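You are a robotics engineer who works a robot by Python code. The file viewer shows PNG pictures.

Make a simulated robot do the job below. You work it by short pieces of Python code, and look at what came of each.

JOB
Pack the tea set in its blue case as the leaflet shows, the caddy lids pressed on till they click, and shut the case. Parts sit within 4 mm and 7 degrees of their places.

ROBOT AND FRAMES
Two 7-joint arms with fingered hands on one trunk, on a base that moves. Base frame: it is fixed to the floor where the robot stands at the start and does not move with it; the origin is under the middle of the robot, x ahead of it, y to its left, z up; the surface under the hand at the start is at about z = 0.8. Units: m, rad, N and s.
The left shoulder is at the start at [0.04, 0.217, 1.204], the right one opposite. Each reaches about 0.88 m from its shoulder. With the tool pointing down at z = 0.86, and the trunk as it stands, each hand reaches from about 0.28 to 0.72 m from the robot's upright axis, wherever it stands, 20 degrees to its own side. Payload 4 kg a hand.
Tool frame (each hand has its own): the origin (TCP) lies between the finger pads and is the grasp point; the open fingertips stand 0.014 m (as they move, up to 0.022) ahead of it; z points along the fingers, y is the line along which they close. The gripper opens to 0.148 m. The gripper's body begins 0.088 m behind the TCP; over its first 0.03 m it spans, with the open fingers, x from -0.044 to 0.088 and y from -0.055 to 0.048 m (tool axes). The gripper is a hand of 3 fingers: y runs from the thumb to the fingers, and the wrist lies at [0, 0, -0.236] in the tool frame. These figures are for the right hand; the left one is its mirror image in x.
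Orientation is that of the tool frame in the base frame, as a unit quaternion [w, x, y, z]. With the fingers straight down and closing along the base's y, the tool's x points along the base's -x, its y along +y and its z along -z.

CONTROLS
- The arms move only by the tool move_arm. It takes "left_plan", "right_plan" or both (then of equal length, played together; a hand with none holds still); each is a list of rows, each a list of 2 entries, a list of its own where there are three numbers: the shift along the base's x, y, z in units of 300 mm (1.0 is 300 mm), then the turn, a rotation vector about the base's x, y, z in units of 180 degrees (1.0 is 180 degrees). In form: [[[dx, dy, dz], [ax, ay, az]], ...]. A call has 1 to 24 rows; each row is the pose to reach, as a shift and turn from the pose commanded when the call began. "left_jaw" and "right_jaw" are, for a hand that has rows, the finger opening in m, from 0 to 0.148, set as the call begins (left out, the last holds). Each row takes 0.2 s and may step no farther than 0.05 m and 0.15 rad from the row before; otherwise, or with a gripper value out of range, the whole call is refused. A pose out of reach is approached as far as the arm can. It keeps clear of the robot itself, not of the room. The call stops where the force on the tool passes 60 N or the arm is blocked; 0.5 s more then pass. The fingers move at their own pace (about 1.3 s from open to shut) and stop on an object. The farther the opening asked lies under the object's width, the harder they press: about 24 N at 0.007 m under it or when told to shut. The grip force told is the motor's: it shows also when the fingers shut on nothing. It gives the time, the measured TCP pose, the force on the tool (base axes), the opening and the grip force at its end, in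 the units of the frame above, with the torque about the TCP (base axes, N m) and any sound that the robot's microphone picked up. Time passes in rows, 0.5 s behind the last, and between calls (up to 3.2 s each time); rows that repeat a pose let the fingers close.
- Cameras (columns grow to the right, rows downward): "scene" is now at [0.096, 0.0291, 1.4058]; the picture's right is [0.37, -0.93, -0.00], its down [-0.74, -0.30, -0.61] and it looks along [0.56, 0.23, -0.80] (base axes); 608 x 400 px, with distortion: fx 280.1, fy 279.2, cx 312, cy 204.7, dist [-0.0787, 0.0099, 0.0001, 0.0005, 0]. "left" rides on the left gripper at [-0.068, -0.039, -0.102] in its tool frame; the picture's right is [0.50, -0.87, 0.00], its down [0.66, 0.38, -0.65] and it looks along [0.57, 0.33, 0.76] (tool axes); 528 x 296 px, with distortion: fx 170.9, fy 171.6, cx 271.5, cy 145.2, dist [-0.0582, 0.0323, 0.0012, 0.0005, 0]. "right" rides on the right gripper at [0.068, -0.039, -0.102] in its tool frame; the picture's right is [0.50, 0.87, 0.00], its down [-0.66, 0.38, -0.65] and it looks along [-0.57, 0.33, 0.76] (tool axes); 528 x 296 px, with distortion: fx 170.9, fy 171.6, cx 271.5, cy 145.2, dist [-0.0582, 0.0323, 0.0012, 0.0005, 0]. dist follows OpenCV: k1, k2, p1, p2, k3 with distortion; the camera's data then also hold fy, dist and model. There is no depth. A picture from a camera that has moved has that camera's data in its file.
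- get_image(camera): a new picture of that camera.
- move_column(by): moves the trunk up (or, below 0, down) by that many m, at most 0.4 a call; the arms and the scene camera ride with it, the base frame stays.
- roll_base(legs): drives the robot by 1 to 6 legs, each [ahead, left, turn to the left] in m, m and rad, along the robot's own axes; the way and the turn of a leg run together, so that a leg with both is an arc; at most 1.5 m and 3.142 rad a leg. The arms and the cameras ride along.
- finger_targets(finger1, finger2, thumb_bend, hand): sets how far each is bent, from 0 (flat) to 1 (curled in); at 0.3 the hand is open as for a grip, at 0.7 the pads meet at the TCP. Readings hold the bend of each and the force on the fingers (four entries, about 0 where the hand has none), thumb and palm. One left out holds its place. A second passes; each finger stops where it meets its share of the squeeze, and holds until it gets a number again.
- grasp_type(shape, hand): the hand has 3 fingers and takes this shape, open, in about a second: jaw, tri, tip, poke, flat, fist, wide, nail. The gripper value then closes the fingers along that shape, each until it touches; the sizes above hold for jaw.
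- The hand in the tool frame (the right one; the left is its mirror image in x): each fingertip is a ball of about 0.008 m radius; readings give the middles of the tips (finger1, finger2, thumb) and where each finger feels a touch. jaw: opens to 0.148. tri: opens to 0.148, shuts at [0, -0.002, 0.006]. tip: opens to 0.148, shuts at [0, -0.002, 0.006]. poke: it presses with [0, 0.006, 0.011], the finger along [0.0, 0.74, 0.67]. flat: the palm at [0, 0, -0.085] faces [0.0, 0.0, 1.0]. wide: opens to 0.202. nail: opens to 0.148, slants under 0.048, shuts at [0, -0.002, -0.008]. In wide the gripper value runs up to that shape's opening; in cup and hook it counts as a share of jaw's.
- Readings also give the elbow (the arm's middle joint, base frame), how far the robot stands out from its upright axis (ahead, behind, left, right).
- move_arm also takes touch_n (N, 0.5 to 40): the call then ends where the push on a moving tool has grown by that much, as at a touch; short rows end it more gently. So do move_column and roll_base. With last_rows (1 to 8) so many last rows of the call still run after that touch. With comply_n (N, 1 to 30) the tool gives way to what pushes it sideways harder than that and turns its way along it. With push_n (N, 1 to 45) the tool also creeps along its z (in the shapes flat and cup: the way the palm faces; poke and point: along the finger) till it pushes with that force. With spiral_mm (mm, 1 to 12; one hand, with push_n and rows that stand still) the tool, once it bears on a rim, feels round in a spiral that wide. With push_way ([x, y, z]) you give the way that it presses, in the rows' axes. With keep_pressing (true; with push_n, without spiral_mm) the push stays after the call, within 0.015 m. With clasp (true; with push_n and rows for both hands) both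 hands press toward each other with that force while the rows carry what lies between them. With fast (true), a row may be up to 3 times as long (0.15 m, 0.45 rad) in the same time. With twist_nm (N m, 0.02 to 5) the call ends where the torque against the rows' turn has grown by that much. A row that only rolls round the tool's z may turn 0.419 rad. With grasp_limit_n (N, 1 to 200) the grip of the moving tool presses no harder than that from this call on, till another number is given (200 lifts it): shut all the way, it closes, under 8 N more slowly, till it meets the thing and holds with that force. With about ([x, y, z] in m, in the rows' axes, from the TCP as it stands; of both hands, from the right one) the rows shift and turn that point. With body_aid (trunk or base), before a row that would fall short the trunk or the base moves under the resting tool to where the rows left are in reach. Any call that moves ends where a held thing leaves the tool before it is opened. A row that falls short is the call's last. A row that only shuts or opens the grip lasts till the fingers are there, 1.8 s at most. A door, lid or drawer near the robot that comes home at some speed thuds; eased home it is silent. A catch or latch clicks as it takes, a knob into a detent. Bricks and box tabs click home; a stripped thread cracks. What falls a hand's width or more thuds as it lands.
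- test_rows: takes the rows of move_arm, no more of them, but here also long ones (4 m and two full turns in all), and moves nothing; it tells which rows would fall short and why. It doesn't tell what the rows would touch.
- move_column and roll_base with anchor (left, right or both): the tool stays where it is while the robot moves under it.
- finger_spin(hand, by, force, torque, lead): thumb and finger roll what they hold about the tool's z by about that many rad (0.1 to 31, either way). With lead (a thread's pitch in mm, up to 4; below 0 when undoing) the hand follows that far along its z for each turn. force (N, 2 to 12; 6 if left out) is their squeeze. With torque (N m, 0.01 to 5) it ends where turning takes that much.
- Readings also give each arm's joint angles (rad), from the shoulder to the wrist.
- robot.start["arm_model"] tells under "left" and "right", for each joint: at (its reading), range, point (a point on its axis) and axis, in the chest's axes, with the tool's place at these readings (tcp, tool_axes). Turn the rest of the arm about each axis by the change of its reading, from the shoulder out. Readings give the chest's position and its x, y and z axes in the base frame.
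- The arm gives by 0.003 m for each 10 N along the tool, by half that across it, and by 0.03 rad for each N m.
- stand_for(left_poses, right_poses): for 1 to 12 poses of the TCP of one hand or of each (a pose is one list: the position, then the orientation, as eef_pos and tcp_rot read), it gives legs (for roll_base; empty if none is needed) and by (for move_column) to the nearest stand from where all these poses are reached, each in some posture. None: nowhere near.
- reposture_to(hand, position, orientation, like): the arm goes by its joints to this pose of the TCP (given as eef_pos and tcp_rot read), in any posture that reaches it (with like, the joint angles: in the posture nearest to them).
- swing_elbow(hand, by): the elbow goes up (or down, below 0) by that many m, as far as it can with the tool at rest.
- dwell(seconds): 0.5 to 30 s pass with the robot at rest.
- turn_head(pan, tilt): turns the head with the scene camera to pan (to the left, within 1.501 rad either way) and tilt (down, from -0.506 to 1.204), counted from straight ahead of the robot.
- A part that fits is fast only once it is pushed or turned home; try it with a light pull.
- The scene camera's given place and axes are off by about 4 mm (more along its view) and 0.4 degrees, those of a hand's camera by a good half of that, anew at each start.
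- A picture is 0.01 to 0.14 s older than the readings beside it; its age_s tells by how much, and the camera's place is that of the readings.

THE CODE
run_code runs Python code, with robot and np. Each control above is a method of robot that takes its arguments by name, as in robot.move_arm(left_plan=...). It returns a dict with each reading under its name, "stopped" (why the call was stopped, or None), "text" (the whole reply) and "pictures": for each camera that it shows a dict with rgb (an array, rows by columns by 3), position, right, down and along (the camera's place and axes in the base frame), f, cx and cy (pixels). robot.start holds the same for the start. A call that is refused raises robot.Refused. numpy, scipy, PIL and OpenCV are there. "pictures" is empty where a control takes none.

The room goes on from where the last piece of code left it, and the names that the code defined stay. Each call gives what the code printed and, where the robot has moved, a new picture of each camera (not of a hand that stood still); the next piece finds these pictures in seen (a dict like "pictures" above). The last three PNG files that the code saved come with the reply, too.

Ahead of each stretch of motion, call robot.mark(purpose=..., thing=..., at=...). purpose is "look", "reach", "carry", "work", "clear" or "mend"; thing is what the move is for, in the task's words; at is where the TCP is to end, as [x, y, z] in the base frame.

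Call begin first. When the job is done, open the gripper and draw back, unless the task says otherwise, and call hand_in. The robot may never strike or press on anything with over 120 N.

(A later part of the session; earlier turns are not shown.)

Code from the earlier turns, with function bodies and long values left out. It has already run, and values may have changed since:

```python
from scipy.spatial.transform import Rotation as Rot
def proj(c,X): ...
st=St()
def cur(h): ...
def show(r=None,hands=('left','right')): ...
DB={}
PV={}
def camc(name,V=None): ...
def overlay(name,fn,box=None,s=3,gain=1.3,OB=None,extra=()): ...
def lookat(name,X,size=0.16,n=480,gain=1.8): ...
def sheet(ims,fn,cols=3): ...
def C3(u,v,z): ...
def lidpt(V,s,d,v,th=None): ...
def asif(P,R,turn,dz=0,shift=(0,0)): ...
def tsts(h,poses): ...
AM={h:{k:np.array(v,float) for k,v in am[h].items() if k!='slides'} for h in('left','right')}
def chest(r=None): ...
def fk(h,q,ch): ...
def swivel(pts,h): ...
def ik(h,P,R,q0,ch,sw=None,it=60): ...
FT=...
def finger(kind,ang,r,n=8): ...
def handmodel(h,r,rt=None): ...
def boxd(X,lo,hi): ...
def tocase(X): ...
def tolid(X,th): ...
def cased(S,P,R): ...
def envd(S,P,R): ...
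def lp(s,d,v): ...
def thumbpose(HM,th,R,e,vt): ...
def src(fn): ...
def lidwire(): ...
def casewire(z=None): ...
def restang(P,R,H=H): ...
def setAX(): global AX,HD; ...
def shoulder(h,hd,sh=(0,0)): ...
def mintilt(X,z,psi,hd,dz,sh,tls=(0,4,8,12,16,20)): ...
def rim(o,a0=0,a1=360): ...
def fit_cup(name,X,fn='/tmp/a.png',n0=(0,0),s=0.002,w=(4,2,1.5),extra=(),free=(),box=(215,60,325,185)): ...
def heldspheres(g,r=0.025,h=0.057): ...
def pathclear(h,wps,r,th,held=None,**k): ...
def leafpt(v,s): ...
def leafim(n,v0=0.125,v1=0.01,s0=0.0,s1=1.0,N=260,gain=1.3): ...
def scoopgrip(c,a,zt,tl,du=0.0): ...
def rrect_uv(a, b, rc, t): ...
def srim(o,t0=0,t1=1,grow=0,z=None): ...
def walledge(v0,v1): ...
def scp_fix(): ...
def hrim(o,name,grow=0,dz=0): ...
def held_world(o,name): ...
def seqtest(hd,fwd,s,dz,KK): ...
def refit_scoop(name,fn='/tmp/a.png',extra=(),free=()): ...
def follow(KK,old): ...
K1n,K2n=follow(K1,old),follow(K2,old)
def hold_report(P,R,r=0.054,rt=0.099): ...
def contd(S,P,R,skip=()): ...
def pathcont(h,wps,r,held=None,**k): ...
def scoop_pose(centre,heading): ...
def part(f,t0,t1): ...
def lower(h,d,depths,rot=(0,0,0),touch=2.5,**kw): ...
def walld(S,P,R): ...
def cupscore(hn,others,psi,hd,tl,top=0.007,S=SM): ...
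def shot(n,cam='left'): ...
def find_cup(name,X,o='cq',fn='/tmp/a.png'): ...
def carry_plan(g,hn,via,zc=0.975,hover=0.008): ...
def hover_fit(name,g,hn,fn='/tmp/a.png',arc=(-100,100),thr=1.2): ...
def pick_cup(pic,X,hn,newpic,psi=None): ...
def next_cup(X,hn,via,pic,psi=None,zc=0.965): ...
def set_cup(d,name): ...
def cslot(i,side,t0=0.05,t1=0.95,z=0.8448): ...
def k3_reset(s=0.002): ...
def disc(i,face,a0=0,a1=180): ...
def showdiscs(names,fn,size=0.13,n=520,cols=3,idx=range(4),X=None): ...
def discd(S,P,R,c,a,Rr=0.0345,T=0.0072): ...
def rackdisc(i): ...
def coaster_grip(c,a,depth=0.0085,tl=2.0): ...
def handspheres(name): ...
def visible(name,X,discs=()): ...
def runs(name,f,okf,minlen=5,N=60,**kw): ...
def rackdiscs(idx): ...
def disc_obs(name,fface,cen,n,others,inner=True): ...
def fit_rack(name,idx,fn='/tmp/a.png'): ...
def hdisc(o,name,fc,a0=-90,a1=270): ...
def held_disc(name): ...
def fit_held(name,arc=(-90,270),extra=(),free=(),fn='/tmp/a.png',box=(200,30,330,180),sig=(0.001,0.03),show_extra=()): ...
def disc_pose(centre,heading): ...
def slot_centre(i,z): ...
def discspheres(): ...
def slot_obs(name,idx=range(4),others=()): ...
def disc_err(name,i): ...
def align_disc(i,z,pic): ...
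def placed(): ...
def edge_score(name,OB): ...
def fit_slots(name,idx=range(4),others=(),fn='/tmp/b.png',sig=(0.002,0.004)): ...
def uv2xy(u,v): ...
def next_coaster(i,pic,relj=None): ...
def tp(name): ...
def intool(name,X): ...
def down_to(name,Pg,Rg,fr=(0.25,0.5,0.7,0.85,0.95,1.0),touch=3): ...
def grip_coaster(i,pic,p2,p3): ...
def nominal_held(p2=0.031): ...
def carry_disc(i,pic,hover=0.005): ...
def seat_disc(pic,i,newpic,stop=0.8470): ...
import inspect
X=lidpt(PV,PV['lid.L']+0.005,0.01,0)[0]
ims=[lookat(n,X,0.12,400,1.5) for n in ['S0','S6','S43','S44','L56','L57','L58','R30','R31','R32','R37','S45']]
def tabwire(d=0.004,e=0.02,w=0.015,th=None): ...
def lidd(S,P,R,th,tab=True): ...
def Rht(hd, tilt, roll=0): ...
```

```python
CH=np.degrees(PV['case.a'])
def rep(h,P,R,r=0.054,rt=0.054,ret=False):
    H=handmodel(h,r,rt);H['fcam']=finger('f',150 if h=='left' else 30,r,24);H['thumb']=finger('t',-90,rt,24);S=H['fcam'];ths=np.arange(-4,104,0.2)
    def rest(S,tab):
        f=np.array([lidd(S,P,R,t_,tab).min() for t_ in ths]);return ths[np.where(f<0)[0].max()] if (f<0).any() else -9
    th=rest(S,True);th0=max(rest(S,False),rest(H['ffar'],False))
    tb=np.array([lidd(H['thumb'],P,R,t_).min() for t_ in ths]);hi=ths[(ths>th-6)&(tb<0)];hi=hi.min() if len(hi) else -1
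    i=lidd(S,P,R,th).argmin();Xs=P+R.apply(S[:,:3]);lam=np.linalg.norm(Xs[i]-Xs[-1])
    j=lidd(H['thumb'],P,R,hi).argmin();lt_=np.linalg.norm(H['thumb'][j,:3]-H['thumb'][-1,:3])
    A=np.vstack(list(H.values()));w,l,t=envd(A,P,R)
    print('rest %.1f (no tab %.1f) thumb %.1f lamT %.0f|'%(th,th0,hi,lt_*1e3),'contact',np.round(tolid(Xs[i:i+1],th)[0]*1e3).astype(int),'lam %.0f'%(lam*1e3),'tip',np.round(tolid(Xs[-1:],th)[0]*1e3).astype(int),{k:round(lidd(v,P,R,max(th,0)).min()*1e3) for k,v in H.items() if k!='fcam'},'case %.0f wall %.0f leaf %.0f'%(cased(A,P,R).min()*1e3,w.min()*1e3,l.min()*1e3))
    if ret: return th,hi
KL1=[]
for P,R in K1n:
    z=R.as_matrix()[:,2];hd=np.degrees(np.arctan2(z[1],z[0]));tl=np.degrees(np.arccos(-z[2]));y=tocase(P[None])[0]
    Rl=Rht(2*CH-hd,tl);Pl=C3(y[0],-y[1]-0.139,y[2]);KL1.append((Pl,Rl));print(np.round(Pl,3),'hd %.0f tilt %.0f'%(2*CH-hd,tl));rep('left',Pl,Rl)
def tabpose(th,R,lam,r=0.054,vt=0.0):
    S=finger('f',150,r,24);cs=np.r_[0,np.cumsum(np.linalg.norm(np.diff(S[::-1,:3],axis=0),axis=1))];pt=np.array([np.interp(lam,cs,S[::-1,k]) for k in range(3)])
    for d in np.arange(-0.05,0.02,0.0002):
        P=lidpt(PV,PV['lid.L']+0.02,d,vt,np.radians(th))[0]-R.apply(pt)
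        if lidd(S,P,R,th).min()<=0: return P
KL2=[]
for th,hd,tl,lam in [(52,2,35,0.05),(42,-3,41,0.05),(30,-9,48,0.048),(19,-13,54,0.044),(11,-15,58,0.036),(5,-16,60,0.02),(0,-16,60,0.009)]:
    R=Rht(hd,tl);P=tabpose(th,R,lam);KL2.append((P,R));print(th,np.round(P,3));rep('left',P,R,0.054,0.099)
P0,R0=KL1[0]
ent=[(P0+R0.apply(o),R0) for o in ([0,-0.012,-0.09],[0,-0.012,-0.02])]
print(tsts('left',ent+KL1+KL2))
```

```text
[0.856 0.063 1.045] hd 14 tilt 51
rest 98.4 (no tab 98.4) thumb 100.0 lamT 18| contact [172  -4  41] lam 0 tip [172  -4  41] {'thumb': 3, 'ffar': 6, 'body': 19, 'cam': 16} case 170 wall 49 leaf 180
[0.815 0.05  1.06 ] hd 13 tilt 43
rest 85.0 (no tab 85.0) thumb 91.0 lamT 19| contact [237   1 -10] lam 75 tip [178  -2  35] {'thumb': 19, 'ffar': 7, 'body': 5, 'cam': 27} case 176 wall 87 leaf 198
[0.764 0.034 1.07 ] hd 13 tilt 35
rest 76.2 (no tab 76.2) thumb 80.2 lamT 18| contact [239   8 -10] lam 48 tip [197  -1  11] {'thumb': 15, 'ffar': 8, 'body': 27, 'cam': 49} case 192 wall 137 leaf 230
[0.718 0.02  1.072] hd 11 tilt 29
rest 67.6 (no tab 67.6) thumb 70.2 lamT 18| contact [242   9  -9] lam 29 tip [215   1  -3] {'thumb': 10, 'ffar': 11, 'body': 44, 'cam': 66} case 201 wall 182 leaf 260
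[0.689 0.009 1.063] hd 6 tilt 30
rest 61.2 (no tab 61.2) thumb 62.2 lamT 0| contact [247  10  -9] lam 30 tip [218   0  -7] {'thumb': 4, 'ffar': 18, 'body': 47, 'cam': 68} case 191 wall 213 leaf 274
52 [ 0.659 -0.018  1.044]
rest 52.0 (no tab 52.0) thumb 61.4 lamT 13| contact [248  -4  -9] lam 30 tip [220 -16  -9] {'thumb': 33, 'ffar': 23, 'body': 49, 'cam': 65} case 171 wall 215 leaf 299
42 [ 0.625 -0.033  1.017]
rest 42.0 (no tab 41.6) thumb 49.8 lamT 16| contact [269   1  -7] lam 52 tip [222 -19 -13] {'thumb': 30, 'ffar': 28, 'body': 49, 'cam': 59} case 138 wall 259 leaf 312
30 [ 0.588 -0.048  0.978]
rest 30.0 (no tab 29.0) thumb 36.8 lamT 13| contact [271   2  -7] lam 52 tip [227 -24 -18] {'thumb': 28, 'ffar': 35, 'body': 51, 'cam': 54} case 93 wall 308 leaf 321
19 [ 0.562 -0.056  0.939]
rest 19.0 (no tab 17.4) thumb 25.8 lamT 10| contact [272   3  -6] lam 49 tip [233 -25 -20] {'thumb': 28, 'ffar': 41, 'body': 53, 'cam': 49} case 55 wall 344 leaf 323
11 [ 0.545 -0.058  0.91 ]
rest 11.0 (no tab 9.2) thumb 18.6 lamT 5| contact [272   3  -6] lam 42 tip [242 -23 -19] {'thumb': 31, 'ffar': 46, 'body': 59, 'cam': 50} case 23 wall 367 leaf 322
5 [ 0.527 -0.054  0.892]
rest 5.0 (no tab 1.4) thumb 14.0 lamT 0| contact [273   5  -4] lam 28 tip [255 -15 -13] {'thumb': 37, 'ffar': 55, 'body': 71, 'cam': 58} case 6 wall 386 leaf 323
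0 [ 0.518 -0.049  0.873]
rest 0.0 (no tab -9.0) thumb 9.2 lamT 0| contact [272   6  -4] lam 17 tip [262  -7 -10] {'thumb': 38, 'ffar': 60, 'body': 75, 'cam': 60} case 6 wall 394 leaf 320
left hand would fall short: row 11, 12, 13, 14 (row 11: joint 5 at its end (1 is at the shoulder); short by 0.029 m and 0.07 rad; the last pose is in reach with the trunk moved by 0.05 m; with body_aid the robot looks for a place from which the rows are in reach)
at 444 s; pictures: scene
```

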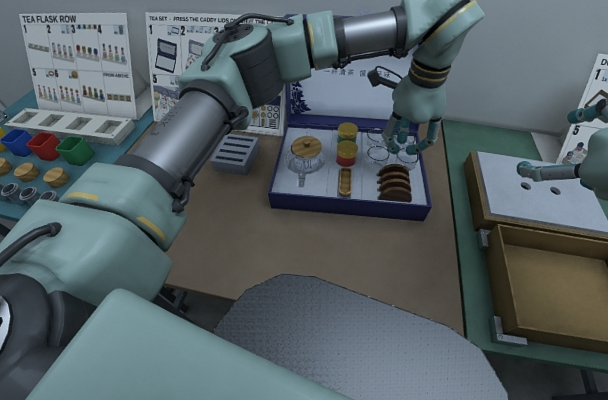

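```python
TH=[52,42,30,19,11,5,0];LAM=[0.05,0.05,0.048,0.044,0.036,0.02,0.009]
def mk2(hdE,tlE):
    out=[]
    for th,lam in zip(TH,LAM):
        f=min(1,(61-th)/56);R=Rht(6+(hdE-6)*f,30+(tlE-30)*f);out.append((tabpose(th,R,lam),R))
    return out
for hdE in (-35,-25,-15,0):
    for tlE in (40,50,60):
        K=mk2(hdE,tlE);s=''
        for dz in (0,0.08):
            t=tsts('left',[asif(P,R,0,dz) for P,R in ent+KL1+K]);s+=' | dz %.2f: '%dz+(t[:100] if 'every' not in t else 'OK')
        print(hdE,tlE,s.replace('left hand would fall short:',''))
```

```text
-35 40  | dz 0.00:  row 14 (row 14: joint 5 at its end (1 is at the shoulder); short by 0.02 | dz 0.08:  row 12, 13, 14 (row 12: joint 5 at its end (1 is at the shoulder); short
-35 50  | dz 0.00:  row 12, 13, 14 (row 12: joint 5 at its end (1 is at the shoulder); short | dz 0.08:  row 11, 12, 13, 14 (row 11: joint 5 at its end (1 is at the shoulder); s
-35 60  | dz 0.00:  row 11, 12, 13, 14 (row 11: joint 5 at its end (1 is at the shoulder); s | dz 0.08:  row 10, 11, 12, 13, 14 (row 10: joint 5 at its end (1 is at the shoulder
-25 40  | dz 0.00:  row 13, 14 (row 13: joint 5 at its end (1 is at the shoulder); short by  | dz 0.08:  row 12, 13, 14 (row 12: joint 5 at its end (1 is at the shoulder); short
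-25 50  | dz 0.00:  row 12, 13, 14 (row 12: joint 5 at its end (1 is at the shoulder); short | dz 0.08:  row 11, 12, 13, 14 (row 11: joint 5 at its end (1 is at the shoulder); s
-25 60  | dz 0.00:  row 11, 12, 13, 14 (row 11: joint 5 at its end (1 is at the shoulder); s | dz 0.08:  row 10, 11, 12, 13, 14 (row 10: joint 5 at its end (1 is at the shoulder
-15 40  | dz 0.00:  row 14 (row 14: joint 5 at its end (1 is at the shoulder); short by 0.01 | dz 0.08:  row 12, 13, 14 (row 12: joint 5 at its end (1 is at the shoulder); short
-15 50  | dz 0.00:  row 12, 13, 14 (row 12: joint 5 at its end (1 is at the shoulder); short | dz 0.08:  row 11, 12, 13, 14 (row 11: joint 5 at its end (1 is at the shoulder); s
-15 60  | dz 0.00:  row 11, 12, 13, 14 (row 11: joint 5 at its end (1 is at the shoulder); s | dz 0.08:  row 11, 12, 13, 14 (row 11: joint 5 at its end (1 is at the shoulder); s
0 40  | dz 0.00: OK | dz 0.08:  row 14 (row 14: joint 3, 5 at its end (1 is at the shoulder); short by 0
0 50  | dz 0.00:  row 13, 14 (row 13: joint 3, 5 at its end (1 is at the shoulder); short  | dz 0.08:  row 12, 13, 14 (row 12: joint 3, 5 at its end (1 is at the shoulder); sh
0 60  | dz 0.00:  row 12, 13, 14 (row 12: joint 3, 5 at its end (1 is at the shoulder); sh | dz 0.08:  row 11, 12, 13, 14 (row 11: joint 3, 5 at its end (1 is at the shoulder)
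at 444 s; pictures: scene
```

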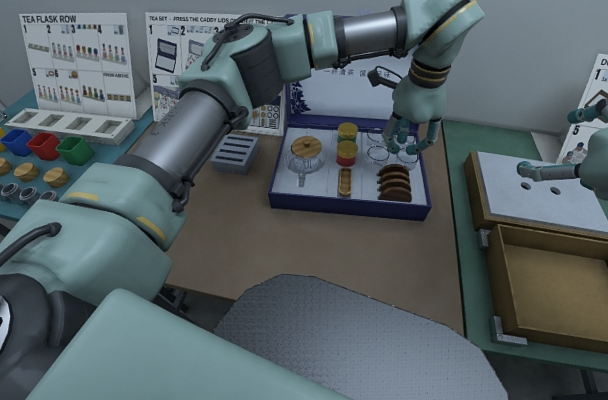

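```python
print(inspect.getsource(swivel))
print([l for l in st.r['text'].split('\n') if 'trunk' in l])
ch=chest();rg=np.array(AM['left']['range']);q0=np.array(st.r['left_joint angles'])
print('swivel now',np.degrees(swivel(fk('left',q0,ch)[2],'left')),'elbow',st.r['left_elbow'])
for hdE in (-75,-60,-45,10,20,30):
    s=''
    for tlE in (35,45,55):
        K=mk2(hdE,tlE);t=tsts('left',ent+KL1+K);s+=' | %d: '%tlE+(t[28:75] if 'every' not in t else 'OK')
    print(hdE,s)
```

```text
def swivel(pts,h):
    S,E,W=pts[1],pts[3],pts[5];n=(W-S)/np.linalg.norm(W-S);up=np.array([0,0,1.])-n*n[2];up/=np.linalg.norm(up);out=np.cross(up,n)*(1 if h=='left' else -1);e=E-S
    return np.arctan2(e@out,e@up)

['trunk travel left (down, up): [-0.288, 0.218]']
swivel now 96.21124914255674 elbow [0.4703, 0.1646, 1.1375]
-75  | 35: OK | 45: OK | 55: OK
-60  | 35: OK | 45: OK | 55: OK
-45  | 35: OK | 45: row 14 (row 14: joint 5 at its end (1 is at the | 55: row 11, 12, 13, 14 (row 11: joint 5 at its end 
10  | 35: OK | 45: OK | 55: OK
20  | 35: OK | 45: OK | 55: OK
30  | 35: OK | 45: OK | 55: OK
at 444 s; pictures: scene
```

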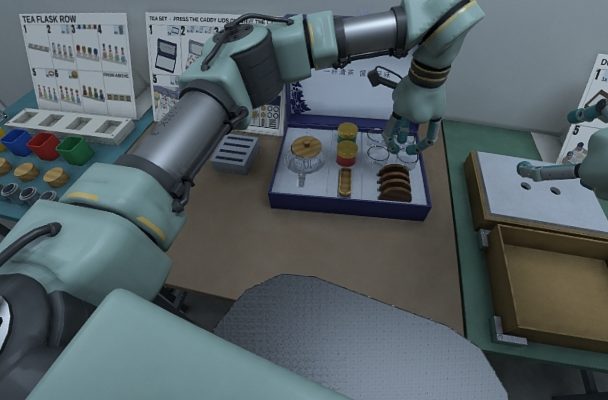

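```python
print(DB['R34'].keys())
for n in ('R31','R32','R33','R34','R35','R36','R37'):
    r=DB[n].get('r') or DB[n].get('rd') or {}
    print(n,r.get('time_s'),r.get('right_bend'),r.get('right_fingertips'),r.get('right_finger forces'),r.get('right_wrist_force'))
def margins(h,P,R,q,ch):
    out=[]
    for sw in range(60,171,10):
        qq,e,pts=ik(h,P,R,q,ch,np.radians(sw),120)
        if e<1e-3:
            m=np.minimum(qq-rg[:,0],rg[:,1]-qq);out.append((sw,round(m.min(),2),int(m.argmin())+1))
    return out
for hd,tl in ((14,50),(14,45),(18,50),(22,50)):
    R=Rht(hd,tl);P=tabpose(0,R,0.009);q=q0.copy()
    for Pi,Ri in ent+KL1+mk2(hd,tl): q,_,_=ik('left',Pi,Ri,q,ch,np.radians(110),200)
    print(hd,tl,np.round(P,3),np.round(q,2),margins('left',P,R,q,ch));rep('left',P,R,0.054,0.09)
```

```text
dict_keys(['position', 'right', 'down', 'along', 'f', 'cx', 'cy', 'fy', 'dist', 'model', 'age_s', 'rgb', 'cam', 'r', 'open', 'masks', '_R'])
R31 204.6 [0.45, 0.44, 0.45] [[0.0468, 0.0274, 0.0055], [-0.0484, 0.0279, 0.0062], [0.0007, -0.0555, 0.0064]] [0.1, 0.0, 0.1, 0.0, 0.1, 0.1] [0.3, -0.7, 0.2]
R32 208.3 [0.45, 0.44, 0.45] [[0.0468, 0.0274, 0.0055], [-0.0484, 0.0279, 0.0062], [0.0, -0.0538, 0.0054]] [0.1, 0.1, 0.0, 0.0, 0.0, 0.0] [0.0, 0.3, -0.4]
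R33 213.9 [0.45, 0.47, 0.24] [[0.0483, 0.0253, 0.0049], [-0.0442, 0.0266, 0.006], [0.0002, -0.099, -0.0021]] [1.2, 0.0, 0.0, 0.0, 0.0, 0.0] [-1.4, -0.6, -1.0]
R34 219.1 [0.45, 0.47, 0.23] [[0.0456, 0.0324, 0.0063], [-0.0442, 0.0266, 0.006], [0.0002, -0.099, -0.0021]] [1.4, 0.0, 0.0, 0.0, 0.0, 0.0] [0.0, -1.1, -0.8]
R35 227.8 [0.48, 0.47, 0.27] [[0.0401, 0.0274, 0.0065], [-0.0442, 0.0266, 0.006], [0.0002, -0.099, -0.0021]] [2.3, 0.0, 0.0, 0.0, 0.1, 0.0] [-2.1, -2.2, -0.6]
R36 284.7 [0.48, 0.47, 0.27] [[0.0392, 0.0285, 0.0063], [-0.0442, 0.0266, 0.006], [0.0002, -0.099, -0.0021]] [1.1, 0.0, 0.0, 0.1, 0.0, 0.1] [-1.0, 0.4, -0.8]
R37 293.9 [0.44, 0.44, 0.44] [[0.0484, 0.0282, 0.0052], [-0.0482, 0.0277, 0.0063], [-0.0004, -0.056, 0.0057]] [0.0, 0.0, 0.1, 0.1, 0.1, 0.1] [1.2, -0.4, 0.4]
14 50 [ 0.547 -0.04   0.869] [ 1.11  0.24 -1.47  2.25 -4.42  3.18  0.15] [(60, np.float64(-1.92), 5), (70, np.float64(-1.86), 5), (80, np.float64(-1.8), 5), (90, np.float64(-1.7), 5), (160, np.float64(-2.45), 5), (170, np.float64(-1.98), 5)]
rest 0.0 (no tab -9.0) thumb 5.4 lamT 0| contact [272   2  -4] lam 15 tip [260  -3 -11] {'thumb': 18, 'ffar': 15, 'body': 65, 'cam': 66} case 4 wall 349 leaf 316
14 45 [ 0.549 -0.039  0.867] [ 1.15  0.27 -1.44  2.22 -4.59  3.47 -0.13] [(60, np.float64(-1.93), 5), (70, np.float64(-1.88), 5), (80, np.float64(-1.82), 5), (90, np.float64(-1.75), 5), (100, np.float64(-1.64), 5), (170, np.float64(-2.18), 5)]
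rest 0.0 (no tab -9.0) thumb 3.0 lamT 0| contact [272   2  -4] lam 16 tip [260  -3 -13] {'thumb': 9, 'ffar': 16, 'body': 59, 'cam': 61} case 4 wall 342 leaf 316
18 50 [ 0.55  -0.038  0.869] [ 1.13  0.22 -1.48  2.21 -4.36  3.16  0.24] [(60, np.float64(-1.85), 5), (70, np.float64(-1.79), 5), (80, np.float64(-1.71), 5), (90, np.float64(-1.57), 5), (170, np.float64(-2.07), 5)]
rest 0.0 (no tab -9.0) thumb 5.4 lamT 0| contact [272   2  -4] lam 15 tip [260  -2 -11] {'thumb': 18, 'ffar': 10, 'body': 63, 'cam': 67} case 4 wall 346 leaf 316
22 50 [ 0.553 -0.035  0.87 ] [ 1.14  0.2  -1.48  2.17 -4.7   3.45 -0.07] [(60, np.float64(-1.78), 5), (70, np.float64(-1.72), 5), (80, np.float64(-1.62), 5), (90, np.float64(-1.42), 5), (170, np.float64(-2.17), 5)]
rest 0.0 (no tab -1.8) thumb 5.6 lamT 0| contact [271   1  -4] lam 14 tip [259  -2 -11] {'thumb': 18, 'ffar': 5, 'body': 60, 'cam': 68} case -2 wall 343 leaf 313
at 444 s; pictures: none, as the robot has not moved
```

```python
def wrapq(q):
    q=q.copy();q[4:]=(q[4:]+np.pi)%(2*np.pi)-np.pi;return q
def best(h,P,R,qs,ch,sws=range(70,151,10)):
    out=[]
    for sw in sws:
        qq,e,pts=ik(h,P,R,qs,ch,np.radians(sw),80)
        if e<1e-3:
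            qq=wrapq(qq)
            if qq[5]<0: continue
            m=np.minimum(qq-rg[:,0],rg[:,1]-qq);out.append((round(float(m.min()),2),sw,int(m.argmin())+1))
    return max(out) if out else None
qs=np.array([1.2,0.3,-1.45,2.1,-2.4,1.8,1.0])
for dz in (0,-0.06):
  ch2=(ch[0]+[0,0,dz],ch[1]);print('dz',dz)
  for hd in (-80,-65,-50,-35,-20,-5,10):
    print(hd,[ (tl,best('left',tabpose(0,Rht(hd,tl),0.009),Rht(hd,tl),qs,ch2)) for tl in (30,40,50,60)])
```

```text
dz 0
-80 [(30, (0.32, 120, 4)), (40, (0.31, 130, 4)), (50, (0.33, 150, 4)), (60, (0.36, 150, 4))]
-65 [(30, (0.26, 110, 4)), (40, (0.2, 130, 4)), (50, (0.17, 140, 4)), (60, (0.18, 150, 4))]
-50 [(30, (0.22, 100, 4)), (40, (0.13, 100, 5)), (50, (0.03, 120, 5)), (60, (0.05, 130, 5))]
-35 [(30, (0.21, 70, 5)), (40, (0.1, 150, 4)), (50, (-0.01, 150, 5)), (60, (-0.02, 100, 4))]
-20 [(30, (0.18, 70, 5)), (40, (0.12, 150, 4)), (50, (0.03, 150, 4)), (60, (-0.01, 150, 4))]
-5 [(30, (0.19, 70, 5)), (40, (0.19, 120, 4)), (50, (0.11, 150, 4)), (60, (0.07, 150, 4))]
10 [(30, (0.23, 70, 5)), (40, (0.09, 100, 5)), (50, (0.23, 90, 4)), (60, (0.2, 150, 4))]
dz -0.06
-80 [(30, (0.28, 130, 4)), (40, (0.26, 140, 4)), (50, (0.26, 150, 4)), (60, (0.29, 150, 4))]
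-65 [(30, (0.22, 120, 4)), (40, (0.16, 120, 4)), (50, (0.12, 150, 4)), (60, (0.1, 150, 4))]
-50 [(30, (0.18, 110, 4)), (40, (0.09, 120, 4)), (50, (0.01, 130, 4)), (60, (-0.03, 150, 4))]
-35 [(30, (0.18, 100, 4)), (40, (0.06, 90, 4)), (50, (-0.04, 150, 4)), (60, (-0.1, 150, 4))]
-20 [(30, (0.22, 80, 4)), (40, (0.09, 130, 4)), (50, (-0.02, 140, 4)), (60, (-0.1, 150, 4))]
-5 [(30, (0.28, 70, 4)), (40, (0.07, 110, 5)), (50, (0.06, 110, 4)), (60, (-0.01, 100, 4))]
10 [(30, (0.37, 70, 4)), (40, (0.09, 70, 5)), (50, (0.11, 90, 6)), (60, (0.13, 70, 4))]
at 444 s; pictures: none, as the robot has not moved
```

```python
for j6 in (0,0.5,1,1.5,2,2.5,2.86,3.14):
    q=q0.copy();q[5]=j6;p,Rm,pts,axs=fk('left',q,ch);print(j6,'bend %.0f'%np.degrees(np.arccos(Rm[:,2]@(pts[5]-pts[3])/np.linalg.norm(pts[5]-pts[3]))),end='; ')
print()
def follow(h,poses,q,ch,sw,nsub=4,show_=True):
    out=[];p0,Rm,_,_=fk(h,q,ch);Rp=Rot.from_matrix(Rm);sw0=swivel(fk(h,q,ch)[2],h);sws=np.radians(np.broadcast_to(sw,len(poses)))
    for (P,R),s1 in zip(poses,sws):
        for t in np.linspace(0,1,nsub+1)[1:]:
            q,e,pts=ik(h,p0+(P-p0)*t,Rot.from_rotvec((R*Rp.inv()).as_rotvec()*t)*Rp,q,ch,sw0+(s1-sw0)*t,60)
        p0,Rp,sw0=P,R,s1;m=np.minimum(q-rg[:,0],rg[:,1]-q);out.append((m.min(),m.argmin()+1,e))
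        if show_: print(np.round(q,2),'m %.2f j%d e %.4f'%out[-1],'elbow',np.round(pts[3],2))
    return min(out),max(o[2] for o in out)
for hdE,tlE in ((-70,50),(-80,55),(-60,40),(14,40),(14,50)):
    K=mk2(hdE,tlE)
    print(hdE,tlE,[(sw,)+tuple(np.round(follow('left',ent+KL1+K,q0,ch,sw,show_=False)[0][:2],2)) for sw in (70,85,100,115,130)])
follow('left',ent+KL1+mk2(-75,50),q0,ch,110)
```

```text
0 bend 6; 0.5 bend 21; 1 bend 46; 1.5 bend 70; 2 bend 93; 2.5 bend 111; 2.86 bend 121; 3.14 bend 124; 
-70 50 [(70, np.float64(0.13), np.float64(4.0)), (85, np.float64(0.13), np.float64(4.0)), (100, np.float64(-0.08), np.float64(5.0)), (115, np.float64(-0.36), np.float64(5.0)), (130, np.float64(-0.8), np.float64(5.0))]
-80 55 [(70, np.float64(0.14), np.float64(4.0)), (85, np.float64(0.14), np.float64(4.0)), (100, np.float64(-0.08), np.float64(5.0)), (115, np.float64(-0.36), np.float64(5.0)), (130, np.float64(-0.8), np.float64(5.0))]
-60 40 [(70, np.float64(0.16), np.float64(4.0)), (85, np.float64(0.16), np.float64(4.0)), (100, np.float64(-0.08), np.float64(5.0)), (115, np.float64(-0.36), np.float64(5.0)), (130, np.float64(-0.8), np.float64(5.0))]
14 40 [(70, np.float64(-0.04), np.float64(5.0)), (85, np.float64(-0.31), np.float64(5.0)), (100, np.float64(-0.69), np.float64(5.0)), (115, np.float64(-1.42), np.float64(5.0)), (130, np.float64(-1.39), np.float64(5.0))]
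14 50 [(70, np.float64(-0.38), np.float64(5.0)), (85, np.float64(-0.73), np.float64(5.0)), (100, np.float64(-1.46), np.float64(5.0)), (115, np.float64(-1.96), np.float64(5.0)), (130, np.float64(-1.6), np.float64(5.0))]
[ 1.61  0.29 -1.15  1.36 -3.12  1.99  0.4 ] m -0.26 j5 e 0.0000 elbow [0.46 0.2  1.14]
[ 1.56  0.24 -1.18  1.11 -3.02  1.7   0.46] m -0.16 j5 e 0.0000 elbow [0.47 0.18 1.13]
[ 1.53  0.23 -1.19  1.08 -3.02  1.64  0.48] m -0.15 j5 e 0.0000 elbow [0.47 0.18 1.12]
[ 1.58  0.25 -1.17  1.17 -2.96  1.87  0.37] m -0.10 j5 e 0.0000 elbow [0.46 0.19 1.13]
[ 1.63  0.26 -1.15  1.28 -2.95  2.13  0.29] m -0.09 j5 e 0.0000 elbow [0.46 0.19 1.15]
[ 1.64  0.29 -1.13  1.39 -2.94  2.31  0.24] m -0.07 j5 e 0.0000 elbow [0.46 0.2  1.16]
[ 1.61  0.33 -1.12  1.57 -2.93  2.34  0.26] m -0.07 j5 e 0.0000 elbow [0.46 0.22 1.14]
[ 1.54  0.37 -1.12  1.82 -2.85  2.23  0.3 ] m 0.01 j5 e 0.0000 elbow [0.45 0.23 1.12]
[ 1.45  0.46 -1.12  2.07 -2.76  2.06  0.34] m 0.10 j5 e 0.0000 elbow [0.44 0.26 1.09]
[ 1.32  0.57 -1.14  2.28 -2.66  1.78  0.31] m 0.20 j5 e 0.0000 elbow [0.41 0.3  1.05]
[ 1.14  0.7  -1.13  2.37 -2.55  1.47  0.15] m 0.14 j4 e 0.0000 elbow [0.37 0.33 1.  ]
[ 0.96  0.79 -1.08  2.34 -2.37  1.24 -0.12] m 0.17 j4 e 0.0000 elbow [0.33 0.36 0.97]
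[ 0.85  0.85 -1.    2.28 -2.14  1.14 -0.45] m 0.23 j4 e 0.0000 elbow [0.3  0.38 0.96]
[ 0.79  0.87 -0.97  2.25 -2.12  1.13 -0.51] m 0.26 j4 e 0.0000 elbow [0.29 0.38 0.95]
at 444 s; pictures: none, as the robot has not moved
```

```python
def tabposeR(th,R,lam,r=0.054,vt=0.0):
    S=finger('f',30,r,24);cs=np.r_[0,np.cumsum(np.linalg.norm(np.diff(S[::-1,:3],axis=0),axis=1))];pt=np.array([np.interp(lam,cs,S[::-1,k]) for k in range(3)])
    for d in np.arange(-0.05,0.02,0.0002):
        P=lidpt(PV,PV['lid.L']+0.02,d,vt,np.radians(th))[0]-R.apply(pt)
        if lidd(S,P,R,th).min()<=0: return P
qR=np.array(st.r['right_joint angles']);print('swivel',np.degrees(swivel(fk('right',qR,ch)[2],'right')))
for n in ('R31','R32','R33','R34'):
    r=DB[n]['r'];q=np.array(r['right_joint angles']);print(n,q,r['chest position'],np.degrees(swivel(fk('right',q,chest(r))[2],'right')))
def mk2R(hdE,tlE,hd0=38):
    out=[]
    for th,lam in zip(TH,LAM):
        f=min(1,(61-th)/50);R=Rht(hd0+(hdE-hd0)*f,30+(tlE-30)*f);out.append((tabposeR(th,R,lam),R))
    return out
P0,R0=K1n[0];entR=[(P0+R0.apply(o),R0) for o in ([0,-0.012,-0.09],[0,-0.012,-0.02])]
E2v=C3(0,1,0)-C3(0,0,0)
KR1=[(P+E2v*s,R) for (P,R),s in zip(K1n,(0,0.04,0.09,0.13,0.139))]
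for dz in (0,0.04,0.08):
    ch2=(ch[0]+[0,0,dz],ch[1])
    for hdE,tlE in ((55,45),(65,45),(65,52),(75,52)):
        K=mk2R(hdE,tlE);res=[follow('right',entR+KR1+K,qR,ch2,sw,show_=False) for sw in (70,85,100)]
        print(dz,hdE,tlE,[(round(float(a[0]),2),int(a[1]),round(b,3)) for a,b in res],tsts('right',[asif(P,R,0,dz) for P,R in entR+KR1+K])[:110])
```

```text
swivel 80.08488794669623
R31 [ 1.422 -0.229 -1.611  0.466 -2.262  0.714  0.431] [0.0828, -0.0924, 1.2873] 91.29891332749659
R32 [ 1.658  0.185 -1.768  1.492 -2.229  1.223  0.59 ] [0.0835, -0.0917, 1.2899] 78.72815930935062
R33 [ 1.012  0.63  -1.651  1.89  -2.768  0.564  0.456] [0.0834, -0.0943, 1.2888] 92.23524104301434
R34 [ 1.112  0.449 -1.759  1.754 -2.583  0.463  0.372] [0.0773, -0.0958, 1.2872] 90.03036090874953
0 55 45 [(-0.05, 5, np.float64(0.0)), (-0.06, 5, np.float64(0.0)), (-0.11, 5, np.float64(0.0))] right hand would fall short: row 1, 2, 3, 4, 5, 6, 7, 8, 9, 10, 11, 12, 13, 14 (row 1: the arm would meet the 
0 65 45 [(0.03, 5, np.float64(0.0)), (0.08, 5, np.float64(0.0)), (0.05, 5, np.float64(0.0))] right hand would fall short: row 1, 2, 3, 4, 5, 6, 7, 8, 9, 10, 11, 12, 13, 14 (row 1: the arm would meet the 
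0 65 52 [(-0.22, 5, np.float64(0.0)), (-0.12, 5, np.float64(0.0)), (-0.08, 5, np.float64(0.0))] right hand would fall short: row 1, 2, 3, 4, 5, 6, 7, 8, 9, 10, 11, 12, 13, 14 (row 1: the arm would meet the 
0 75 52 [(-0.08, 5, np.float64(0.0)), (0.1, 5, np.float64(0.0)), (0.11, 2, np.float64(0.0))] right hand would fall short: row 1, 2, 3, 4, 5, 6, 7, 8, 9, 10, 11, 12, 13, 14 (row 1: the arm would meet the 
0.04 55 45 [(-0.15, 5, np.float64(0.0)), (-0.15, 5, np.float64(0.0)), (-0.18, 5, np.float64(0.0))] right hand would fall short: row 1, 2, 3, 4, 5, 6, 7, 8, 9, 10, 11, 12, 13, 14 (row 1: the arm would meet the 
0.04 65 45 [(-0.08, 5, np.float64(0.0)), (-0.02, 5, np.float64(0.0)), (-0.02, 5, np.float64(0.0))] right hand would fall short: row 1, 2, 3, 4, 5, 6, 7, 8, 9, 10, 11, 12, 13, 14 (row 1: the arm would meet the 
0.04 65 52 [(-0.33, 5, np.float64(0.0)), (-0.22, 5, np.float64(0.0)), (-0.15, 5, np.float64(0.0))] right hand would fall short: row 1, 2, 3, 4, 5, 6, 7, 8, 9, 10, 11, 12, 13, 14 (row 1: the arm would meet the 
0.04 75 52 [(-0.21, 5, np.float64(0.0)), (0.01, 5, np.float64(0.0)), (0.11, 5, np.float64(0.0))] right hand would fall short: row 1, 2, 3, 4, 5, 6, 7, 8, 9, 10, 11, 12, 13, 14 (row 1: the arm would meet the 
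0.08 55 45 [(-0.25, 5, np.float64(0.0)), (-0.23, 5, np.float64(0.0)), (-0.24, 5, np.float64(0.0))] right hand would fall short: row 1, 2, 3, 4, 5, 6, 7, 8, 9, 10, 11, 12, 13, 14 (row 1: the arm would meet the 
0.08 65 45 [(-0.18, 5, np.float64(0.0)), (-0.1, 5, np.float64(0.0)), (-0.07, 5, np.float64(0.0))] right hand would fall short: row 1, 2, 3, 4, 5, 6, 7, 8, 9, 10, 11, 13, 14 (row 1: the arm would meet the othe
0.08 65 52 [(-0.44, 5, np.float64(0.0)), (-0.3, 5, np.float64(0.0)), (-0.21, 5, np.float64(0.0))] right hand would fall short: row 1, 2, 3, 4, 5, 6, 7, 8, 9, 10, 11, 12, 13, 14 (row 1: the arm would meet the 
0.08 75 52 [(-0.32, 5, np.float64(0.0)), (-0.08, 5, np.float64(0.0)), (0.06, 5, np.float64(0.0))] right hand would fall short: row 1, 2, 3, 4, 5, 6, 7, 8, 9, 10, 11 (row 1: the arm would meet the other arm; s
at 444 s; pictures: scene
```

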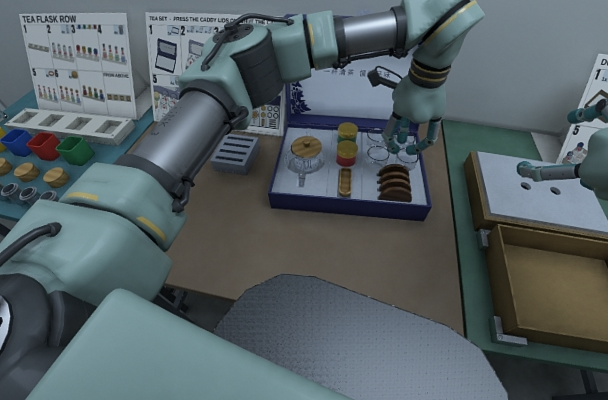

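```python
def geom(h,hd,tl,roll,r,rt):
    R=Rht(hd,tl,roll);S=finger('f',150 if h=='left' else 30,r,24);v=R.apply(S[-1,:3]-S[-25,:3]);v/=np.linalg.norm(v)
    tip=S[-1,:3]
    for z in np.arange(0.82,0.87,0.0002):
        P=C3(-0.1232-0.012,0,z)-R.apply(tip)
        if lidd(S,P,R,0).min()<=0: break
    print(h,hd,tl,roll,r,'link slope %.0f dir %.0f'%(np.degrees(np.arcsin(-v[2])),np.degrees(np.arctan2(v[1],v[0]))-CH),end=' ');rep(h,P,R,r,rt)
for a in [(72,46,0,.054,.099),(72,46,20,.054,.099),(72,46,-20,.054,.099),(65,45,0,.054,.099),(65,45,-20,.054,.099),(72,46,0,.04,.099)]: geom('right',*a)
for a in [(-60,40,0,.054,.099),(-60,40,30,.054,.099),(-60,40,-30,.054,.099),(-45,35,30,.054,.099),(-45,35,-30,.054,.099),(-20,30,0,.054,.099),(-20,30,0,.03,.099),(-35,30,-30,.03,.099)]: geom('left',*a)
```

```text
right 72 46 0 0.054 link slope 33 dir 72 rest 0.0 (no tab -9.0) thumb 2.4 lamT 0| contact [268 -22  -3] lam 29 tip [260   0 -20] {'thumb': 10, 'ffar': 74, 'body': 48, 'cam': 40} case 4 wall 415 leaf 280
right 72 46 20 0.054 link slope 29 dir 67 rest 0.0 (no tab -9.0) thumb 5.2 lamT 0| contact [270 -21  -3] lam 28 tip [260   0 -18] {'thumb': 18, 'ffar': 62, 'body': 41, 'cam': 31} case 4 wall 379 leaf 260
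right 72 46 -20 0.054 link slope 38 dir 76 rest 0.0 (no tab -9.0) thumb -1.0 lamT 0| contact [267 -22  -3] lam 30 tip [260   0 -23] {'thumb': 32, 'ffar': 85, 'body': 54, 'cam': 47} case 4 wall 426 leaf 306
right 65 45 0 0.054 link slope 34 dir 65 rest 0.0 (no tab -9.0) thumb 2.0 lamT 0| contact [271 -21  -3] lam 29 tip [260   0 -21] {'thumb': 8, 'ffar': 74, 'body': 51, 'cam': 41} case 4 wall 408 leaf 269
right 65 45 -20 0.054 link slope 39 dir 70 rest 0.0 (no tab -9.0) thumb -1.0 lamT 0| contact [270 -22  -3] lam 32 tip [260   0 -24] {'thumb': 18, 'ffar': 84, 'body': 57, 'cam': 48} case 4 wall 426 leaf 292
right 72 46 0 0.04 link slope 22 dir 85 rest 0.0 (no tab -9.0) thumb 3.0 lamT 0| contact [262 -19  -5] lam 21 tip [260   0 -13] {'thumb': 12, 'ffar': 49, 'body': 42, 'cam': 40} case 4 wall 407 leaf 279
left -60 40 0 0.054 link slope 39 dir -99 rest 0.0 (no tab -9.0) thumb -1.0 lamT 0| contact [258  23  -3] lam 30 tip [260   0 -23] {'thumb': 32, 'ffar': 80, 'body': 27, 'cam': 37} case 0 wall 401 leaf 296
left -60 40 30 0.054 link slope 47 dir -106 rest 0.0 (no tab -0.4) thumb -1.0 lamT 120| contact [257  23  -3] lam 34 tip [260   0 -29] {'thumb': 83, 'ffar': 90, 'body': 28, 'cam': 42} case -1 wall 422 leaf 295
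left -60 40 -30 0.054 link slope 34 dir -89 rest 0.0 (no tab -9.0) thumb 1.6 lamT 0| contact [261  22  -3] lam 28 tip [260   0 -19] {'thumb': 5, 'ffar': 67, 'body': 22, 'cam': 28} case 3 wall 374 leaf 279
left -45 35 30 0.054 link slope 51 dir -93 rest 0.0 (no tab -9.0) thumb -1.0 lamT 0| contact [263  23  -2] lam 40 tip [260   0 -34] {'thumb': 66, 'ffar': 91, 'body': 41, 'cam': 38} case 2 wall 425 leaf 303
left -45 35 -30 0.054 link slope 39 dir -75 rest 0.0 (no tab -9.0) thumb -2.8 lamT 0| contact [267  23  -2] lam 33 tip [260   0 -25] {'thumb': -10, 'ffar': 60, 'body': 25, 'cam': 26} case 4 wall 349 leaf 285
left -20 30 0 0.054 link slope 48 dir -62 rest 0.0 (no tab -9.0) thumb -4.0 lamT 12| contact [274  20  -1] lam 42 tip [260   0 -35] {'thumb': -11, 'ffar': 71, 'body': 32, 'cam': 27} case 4 wall 359 leaf 311
left -20 30 0 0.03 link slope 28 dir -80 rest 0.0 (no tab -9.0) thumb -4.0 lamT 0| contact [263  20  -4] lam 23 tip [260   0 -15] {'thumb': -10, 'ffar': 32, 'body': 38, 'cam': 41} case 4 wall 356 leaf 305
left -35 30 -30 0.03 link slope 21 dir -75 rest 0.0 (no tab -9.0) thumb -4.0 lamT 0| contact [265  19  -5] lam 21 tip [260   0 -12] {'thumb': -10, 'ffar': 26, 'body': 30, 'cam': 30} case 4 wall 335 leaf 282
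at 444 s; pictures: none, as the robot has not moved
```

```python
def hdtl(R):
    z=R.as_matrix()[:,2];return np.degrees(np.arctan2(z[1],z[0])),np.degrees(np.arccos(-z[2]))
KR1=[]
for (P,R),s,hd in zip(K1n,(0,0.035,0.08,0.125,0.139),(23,25,28,31,35)):
    h0,tl=hdtl(R);R2=Rht(hd,tl) if s else R
    piv=np.array([0.0235,-0.0135,0.0])   # keep the midpoint between thumb and supporting finger
    P2=P+R.apply(piv)-R2.apply(piv)+E2v*s;KR1.append((P2,R2));print(np.round(P2,3),hd,round(tl));rep('right',P2,R2)
spec=[(52,43,33,0.058),(42,51,37,0.058),(30,59,41,0.052),(19,65,44,0.042),(11,68,45,0.032),(5,69,45,0.022),(0,69,45,0.019)]
KR2=[]
for th,hd,tl,lam in spec:
    R=Rht(hd,tl);P=tabposeR(th,R,lam,vt=-0.004);KR2.append((P,R));print(th,np.round(P,3));rep('right',P,R,0.054,0.099)
PL=np.array([0.50,0.31,1.0]);RL=cur('left')[1]
def tst2(pl,pr):
    a={}
    for h,ps in (('left',pl),('right',pr)):
        p0,R0=cur(h);ps=list(ps)+[ps[-1]]*(max(len(pl),len(pr))-len(ps));a[h+'_plan']=[[[float(x) for x in (np.array(P)-p0)/0.3],[float(x) for x in (R*R0.inv()).as_rotvec()/np.pi]] for P,R in ps]
    return robot.test_rows(**a)['text'].split('\n')[0][:400]
print(tst2([(PL,RL)],[cur('right')]+entR+KR1+KR2))
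for sw in (80,95): follow('right',entR+KR1+KR2,qR,ch,sw);print()
```

```text
[0.868 0.028 1.045] 23 51
rest 98.2 (no tab 98.2) thumb 100.0 lamT 18| contact [ 170 -135   41] lam 0 tip [ 170 -135   41] {'thumb': 3, 'ffar': 5, 'body': 21, 'cam': 27} case 171 wall 46 leaf 219
[0.815 0.046 1.059] 25 43
rest 85.0 (no tab 85.0) thumb 90.6 lamT 20| contact [ 239 -107  -11] lam 77 tip [ 178 -103   35] {'thumb': 18, 'ffar': 9, 'body': 15, 'cam': 44} case 176 wall 89 leaf 210
[0.749 0.07  1.07 ] 28 35
rest 76.6 (no tab 76.6) thumb 79.4 lamT 19| contact [240 -72 -10] lam 49 tip [196 -60  10] {'thumb': 11, 'ffar': 15, 'body': 32, 'cam': 62} case 191 wall 145 leaf 211
[0.69  0.095 1.072] 31 29
rest 68.2 (no tab 68.2) thumb 69.4 lamT 18| contact [242 -28  -9] lam 30 tip [214 -18  -4] {'thumb': 5, 'ffar': 20, 'body': 44, 'cam': 67} case 200 wall 195 leaf 205
[0.657 0.101 1.063] 35 30
rest 61.8 (no tab 61.8) thumb 61.8 lamT 0| contact [248 -14  -9] lam 33 tip [217  -2  -7] {'thumb': -1, 'ffar': 24, 'body': 46, 'cam': 68} case 191 wall 228 leaf 213
52 [0.611 0.105 1.036]
rest 52.0 (no tab 51.8) thumb 57.8 lamT 23| contact [269  -4  -8] lam 58 tip [214  16 -14] {'thumb': 21, 'ffar': 37, 'body': 42, 'cam': 55} case 163 wall 243 leaf 204
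42 [0.57  0.095 1.006]
rest 42.0 (no tab 41.0) thumb 45.0 lamT 23| contact [271  -4  -7] lam 60 tip [217  21 -22] {'thumb': 12, 'ffar': 48, 'body': 41, 'cam': 47} case 126 wall 295 leaf 231
30 [0.528 0.082 0.968]
rest 30.0 (no tab 28.0) thumb 31.0 lamT 0| contact [271  -5  -7] lam 56 tip [229  25 -29] {'thumb': 3, 'ffar': 60, 'body': 46, 'cam': 42} case 89 wall 349 leaf 259
19 [0.499 0.067 0.929]
rest 19.0 (no tab 15.4) thumb 19.4 lamT 0| contact [274 -10  -5] lam 52 tip [243  23 -30] {'thumb': 1, 'ffar': 72, 'body': 51, 'cam': 40} case 46 wall 389 leaf 277
11 [0.485 0.056 0.899]
rest 11.0 (no tab 5.2) thumb 11.6 lamT 0| contact [275 -12  -4] lam 45 tip [252  19 -29] {'thumb': 2, 'ffar': 78, 'body': 55, 'cam': 39} case 16 wall 409 leaf 281
5 [0.479 0.048 0.877]
rest 5.0 (no tab -9.0) thumb 6.2 lamT 0| contact [275 -14  -3] lam 38 tip [260  13 -25] {'thumb': 5, 'ffar': 82, 'body': 53, 'cam': 40} case 5 wall 417 leaf 279
0 [0.479 0.046 0.853]
rest 0.0 (no tab -9.0) thumb 0.6 lamT 0| contact [275 -16  -3] lam 38 tip [261  11 -27] {'thumb': 2, 'ffar': 83, 'body': 48, 'cam': 35} case 6 wall 418 leaf 270
every row is in reach
[ 1.86  0.03 -1.64  1.02 -2.21  1.16  0.52] m 0.43 j2 e 0.0000 elbow [ 0.48 -0.29  1.22]
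[ 1.76 -0.18 -1.67  0.53 -2.    0.99  0.27] m 0.22 j2 e 0.0000 elbow [ 0.47 -0.21  1.18]
[ 1.72 -0.23 -1.69  0.43 -1.95  0.94  0.21] m 0.18 j2 e 0.0000 elbow [ 0.47 -0.2   1.17]
[ 1.8  -0.18 -1.65  0.63 -2.01  1.18  0.19] m 0.22 j2 e 0.0000 elbow [ 0.47 -0.21  1.19]
[ 1.86 -0.18 -1.6   0.78 -2.03  1.41  0.18] m 0.22 j2 e 0.0000 elbow [ 0.46 -0.21  1.22]
[ 1.89 -0.21 -1.57  0.87 -2.04  1.56  0.17] m 0.19 j2 e 0.0000 elbow [ 0.46 -0.2   1.23]
[ 1.88 -0.15 -1.56  1.1  -2.07  1.53  0.29] m 0.25 j2 e 0.0000 elbow [ 0.46 -0.23  1.23]
[ 1.85 -0.05 -1.57  1.41 -2.11  1.41  0.44] m 0.35 j2 e 0.0000 elbow [ 0.47 -0.26  1.22]
[ 1.81  0.05 -1.61  1.69 -2.2   1.28  0.58] m 0.45 j2 e 0.0000 elbow [ 0.48 -0.29  1.2 ]
[ 1.74  0.13 -1.67  1.93 -2.35  1.16  0.7 ] m 0.51 j5 e 0.0000 elbow [ 0.49 -0.32  1.18]
[ 1.67  0.19 -1.74  2.07 -2.51  1.06  0.78] m 0.35 j5 e 0.0000 elbow [ 0.49 -0.35  1.15]
[ 1.61  0.23 -1.8   2.12 -2.61  1.01  0.81] m 0.25 j5 e 0.0000 elbow [ 0.49 -0.36  1.13]
[ 1.57  0.25 -1.84  2.13 -2.67  0.99  0.82] m 0.19 j5 e 0.0000 elbow [ 0.49 -0.37  1.11]
[ 1.53  0.25 -1.87  2.12 -2.74  0.97  0.84] m 0.12 j5 e 0.0000 elbow [ 0.49 -0.37  1.09]

[ 1.75  0.03 -1.4   1.02 -2.45  1.32  0.4 ] m 0.42 j5 e 0.0000 elbow [ 0.49 -0.29  1.19]
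[ 1.7  -0.18 -1.43  0.53 -2.26  1.08  0.21] m 0.22 j2 e 0.0000 elbow [ 0.47 -0.21  1.17]
[ 1.67 -0.23 -1.44  0.43 -2.21  1.01  0.17] m 0.18 j2 e 0.0000 elbow [ 0.47 -0.2   1.16]
[ 1.73 -0.19 -1.41  0.63 -2.28  1.29  0.13] m 0.22 j2 e 0.0000 elbow [ 0.47 -0.21  1.18]
[ 1.77 -0.19 -1.37  0.78 -2.32  1.55  0.1 ] m 0.21 j2 e 0.0000 elbow [ 0.47 -0.21  1.19]
[ 1.79 -0.23 -1.34  0.87 -2.34  1.72  0.09] m 0.18 j2 e 0.0000 elbow [ 0.46 -0.2   1.2 ]
[ 1.77 -0.16 -1.34  1.1  -2.36  1.72  0.18] m 0.24 j2 e 0.0000 elbow [ 0.47 -0.22  1.19]
[ 1.7  -0.07 -1.37  1.41 -2.38  1.65  0.3 ] m 0.33 j2 e 0.0000 elbow [ 0.48 -0.25  1.17]
[ 1.64  0.03 -1.4   1.69 -2.41  1.54  0.41] m 0.44 j2 e 0.0000 elbow [ 0.49 -0.29  1.15]
[ 1.56  0.13 -1.46  1.93 -2.49  1.42  0.49] m 0.37 j5 e 0.0000 elbow [ 0.49 -0.32  1.12]
[ 1.47  0.21 -1.53  2.07 -2.58  1.3   0.53] m 0.28 j5 e 0.0000 elbow [ 0.49 -0.35  1.08]
[ 1.41  0.25 -1.58  2.12 -2.64  1.23  0.53] m 0.22 j5 e 0.0000 elbow [ 0.49 -0.37  1.06]
[ 1.37  0.28 -1.61  2.13 -2.68  1.2   0.53] m 0.18 j5 e 0.0000 elbow [ 0.48 -0.38  1.04]
[ 1.32  0.29 -1.65  2.12 -2.73  1.16  0.54] m 0.13 j5 e 0.0000 elbow [ 0.48 -0.38  1.03]
at 444 s; pictures: scene
```

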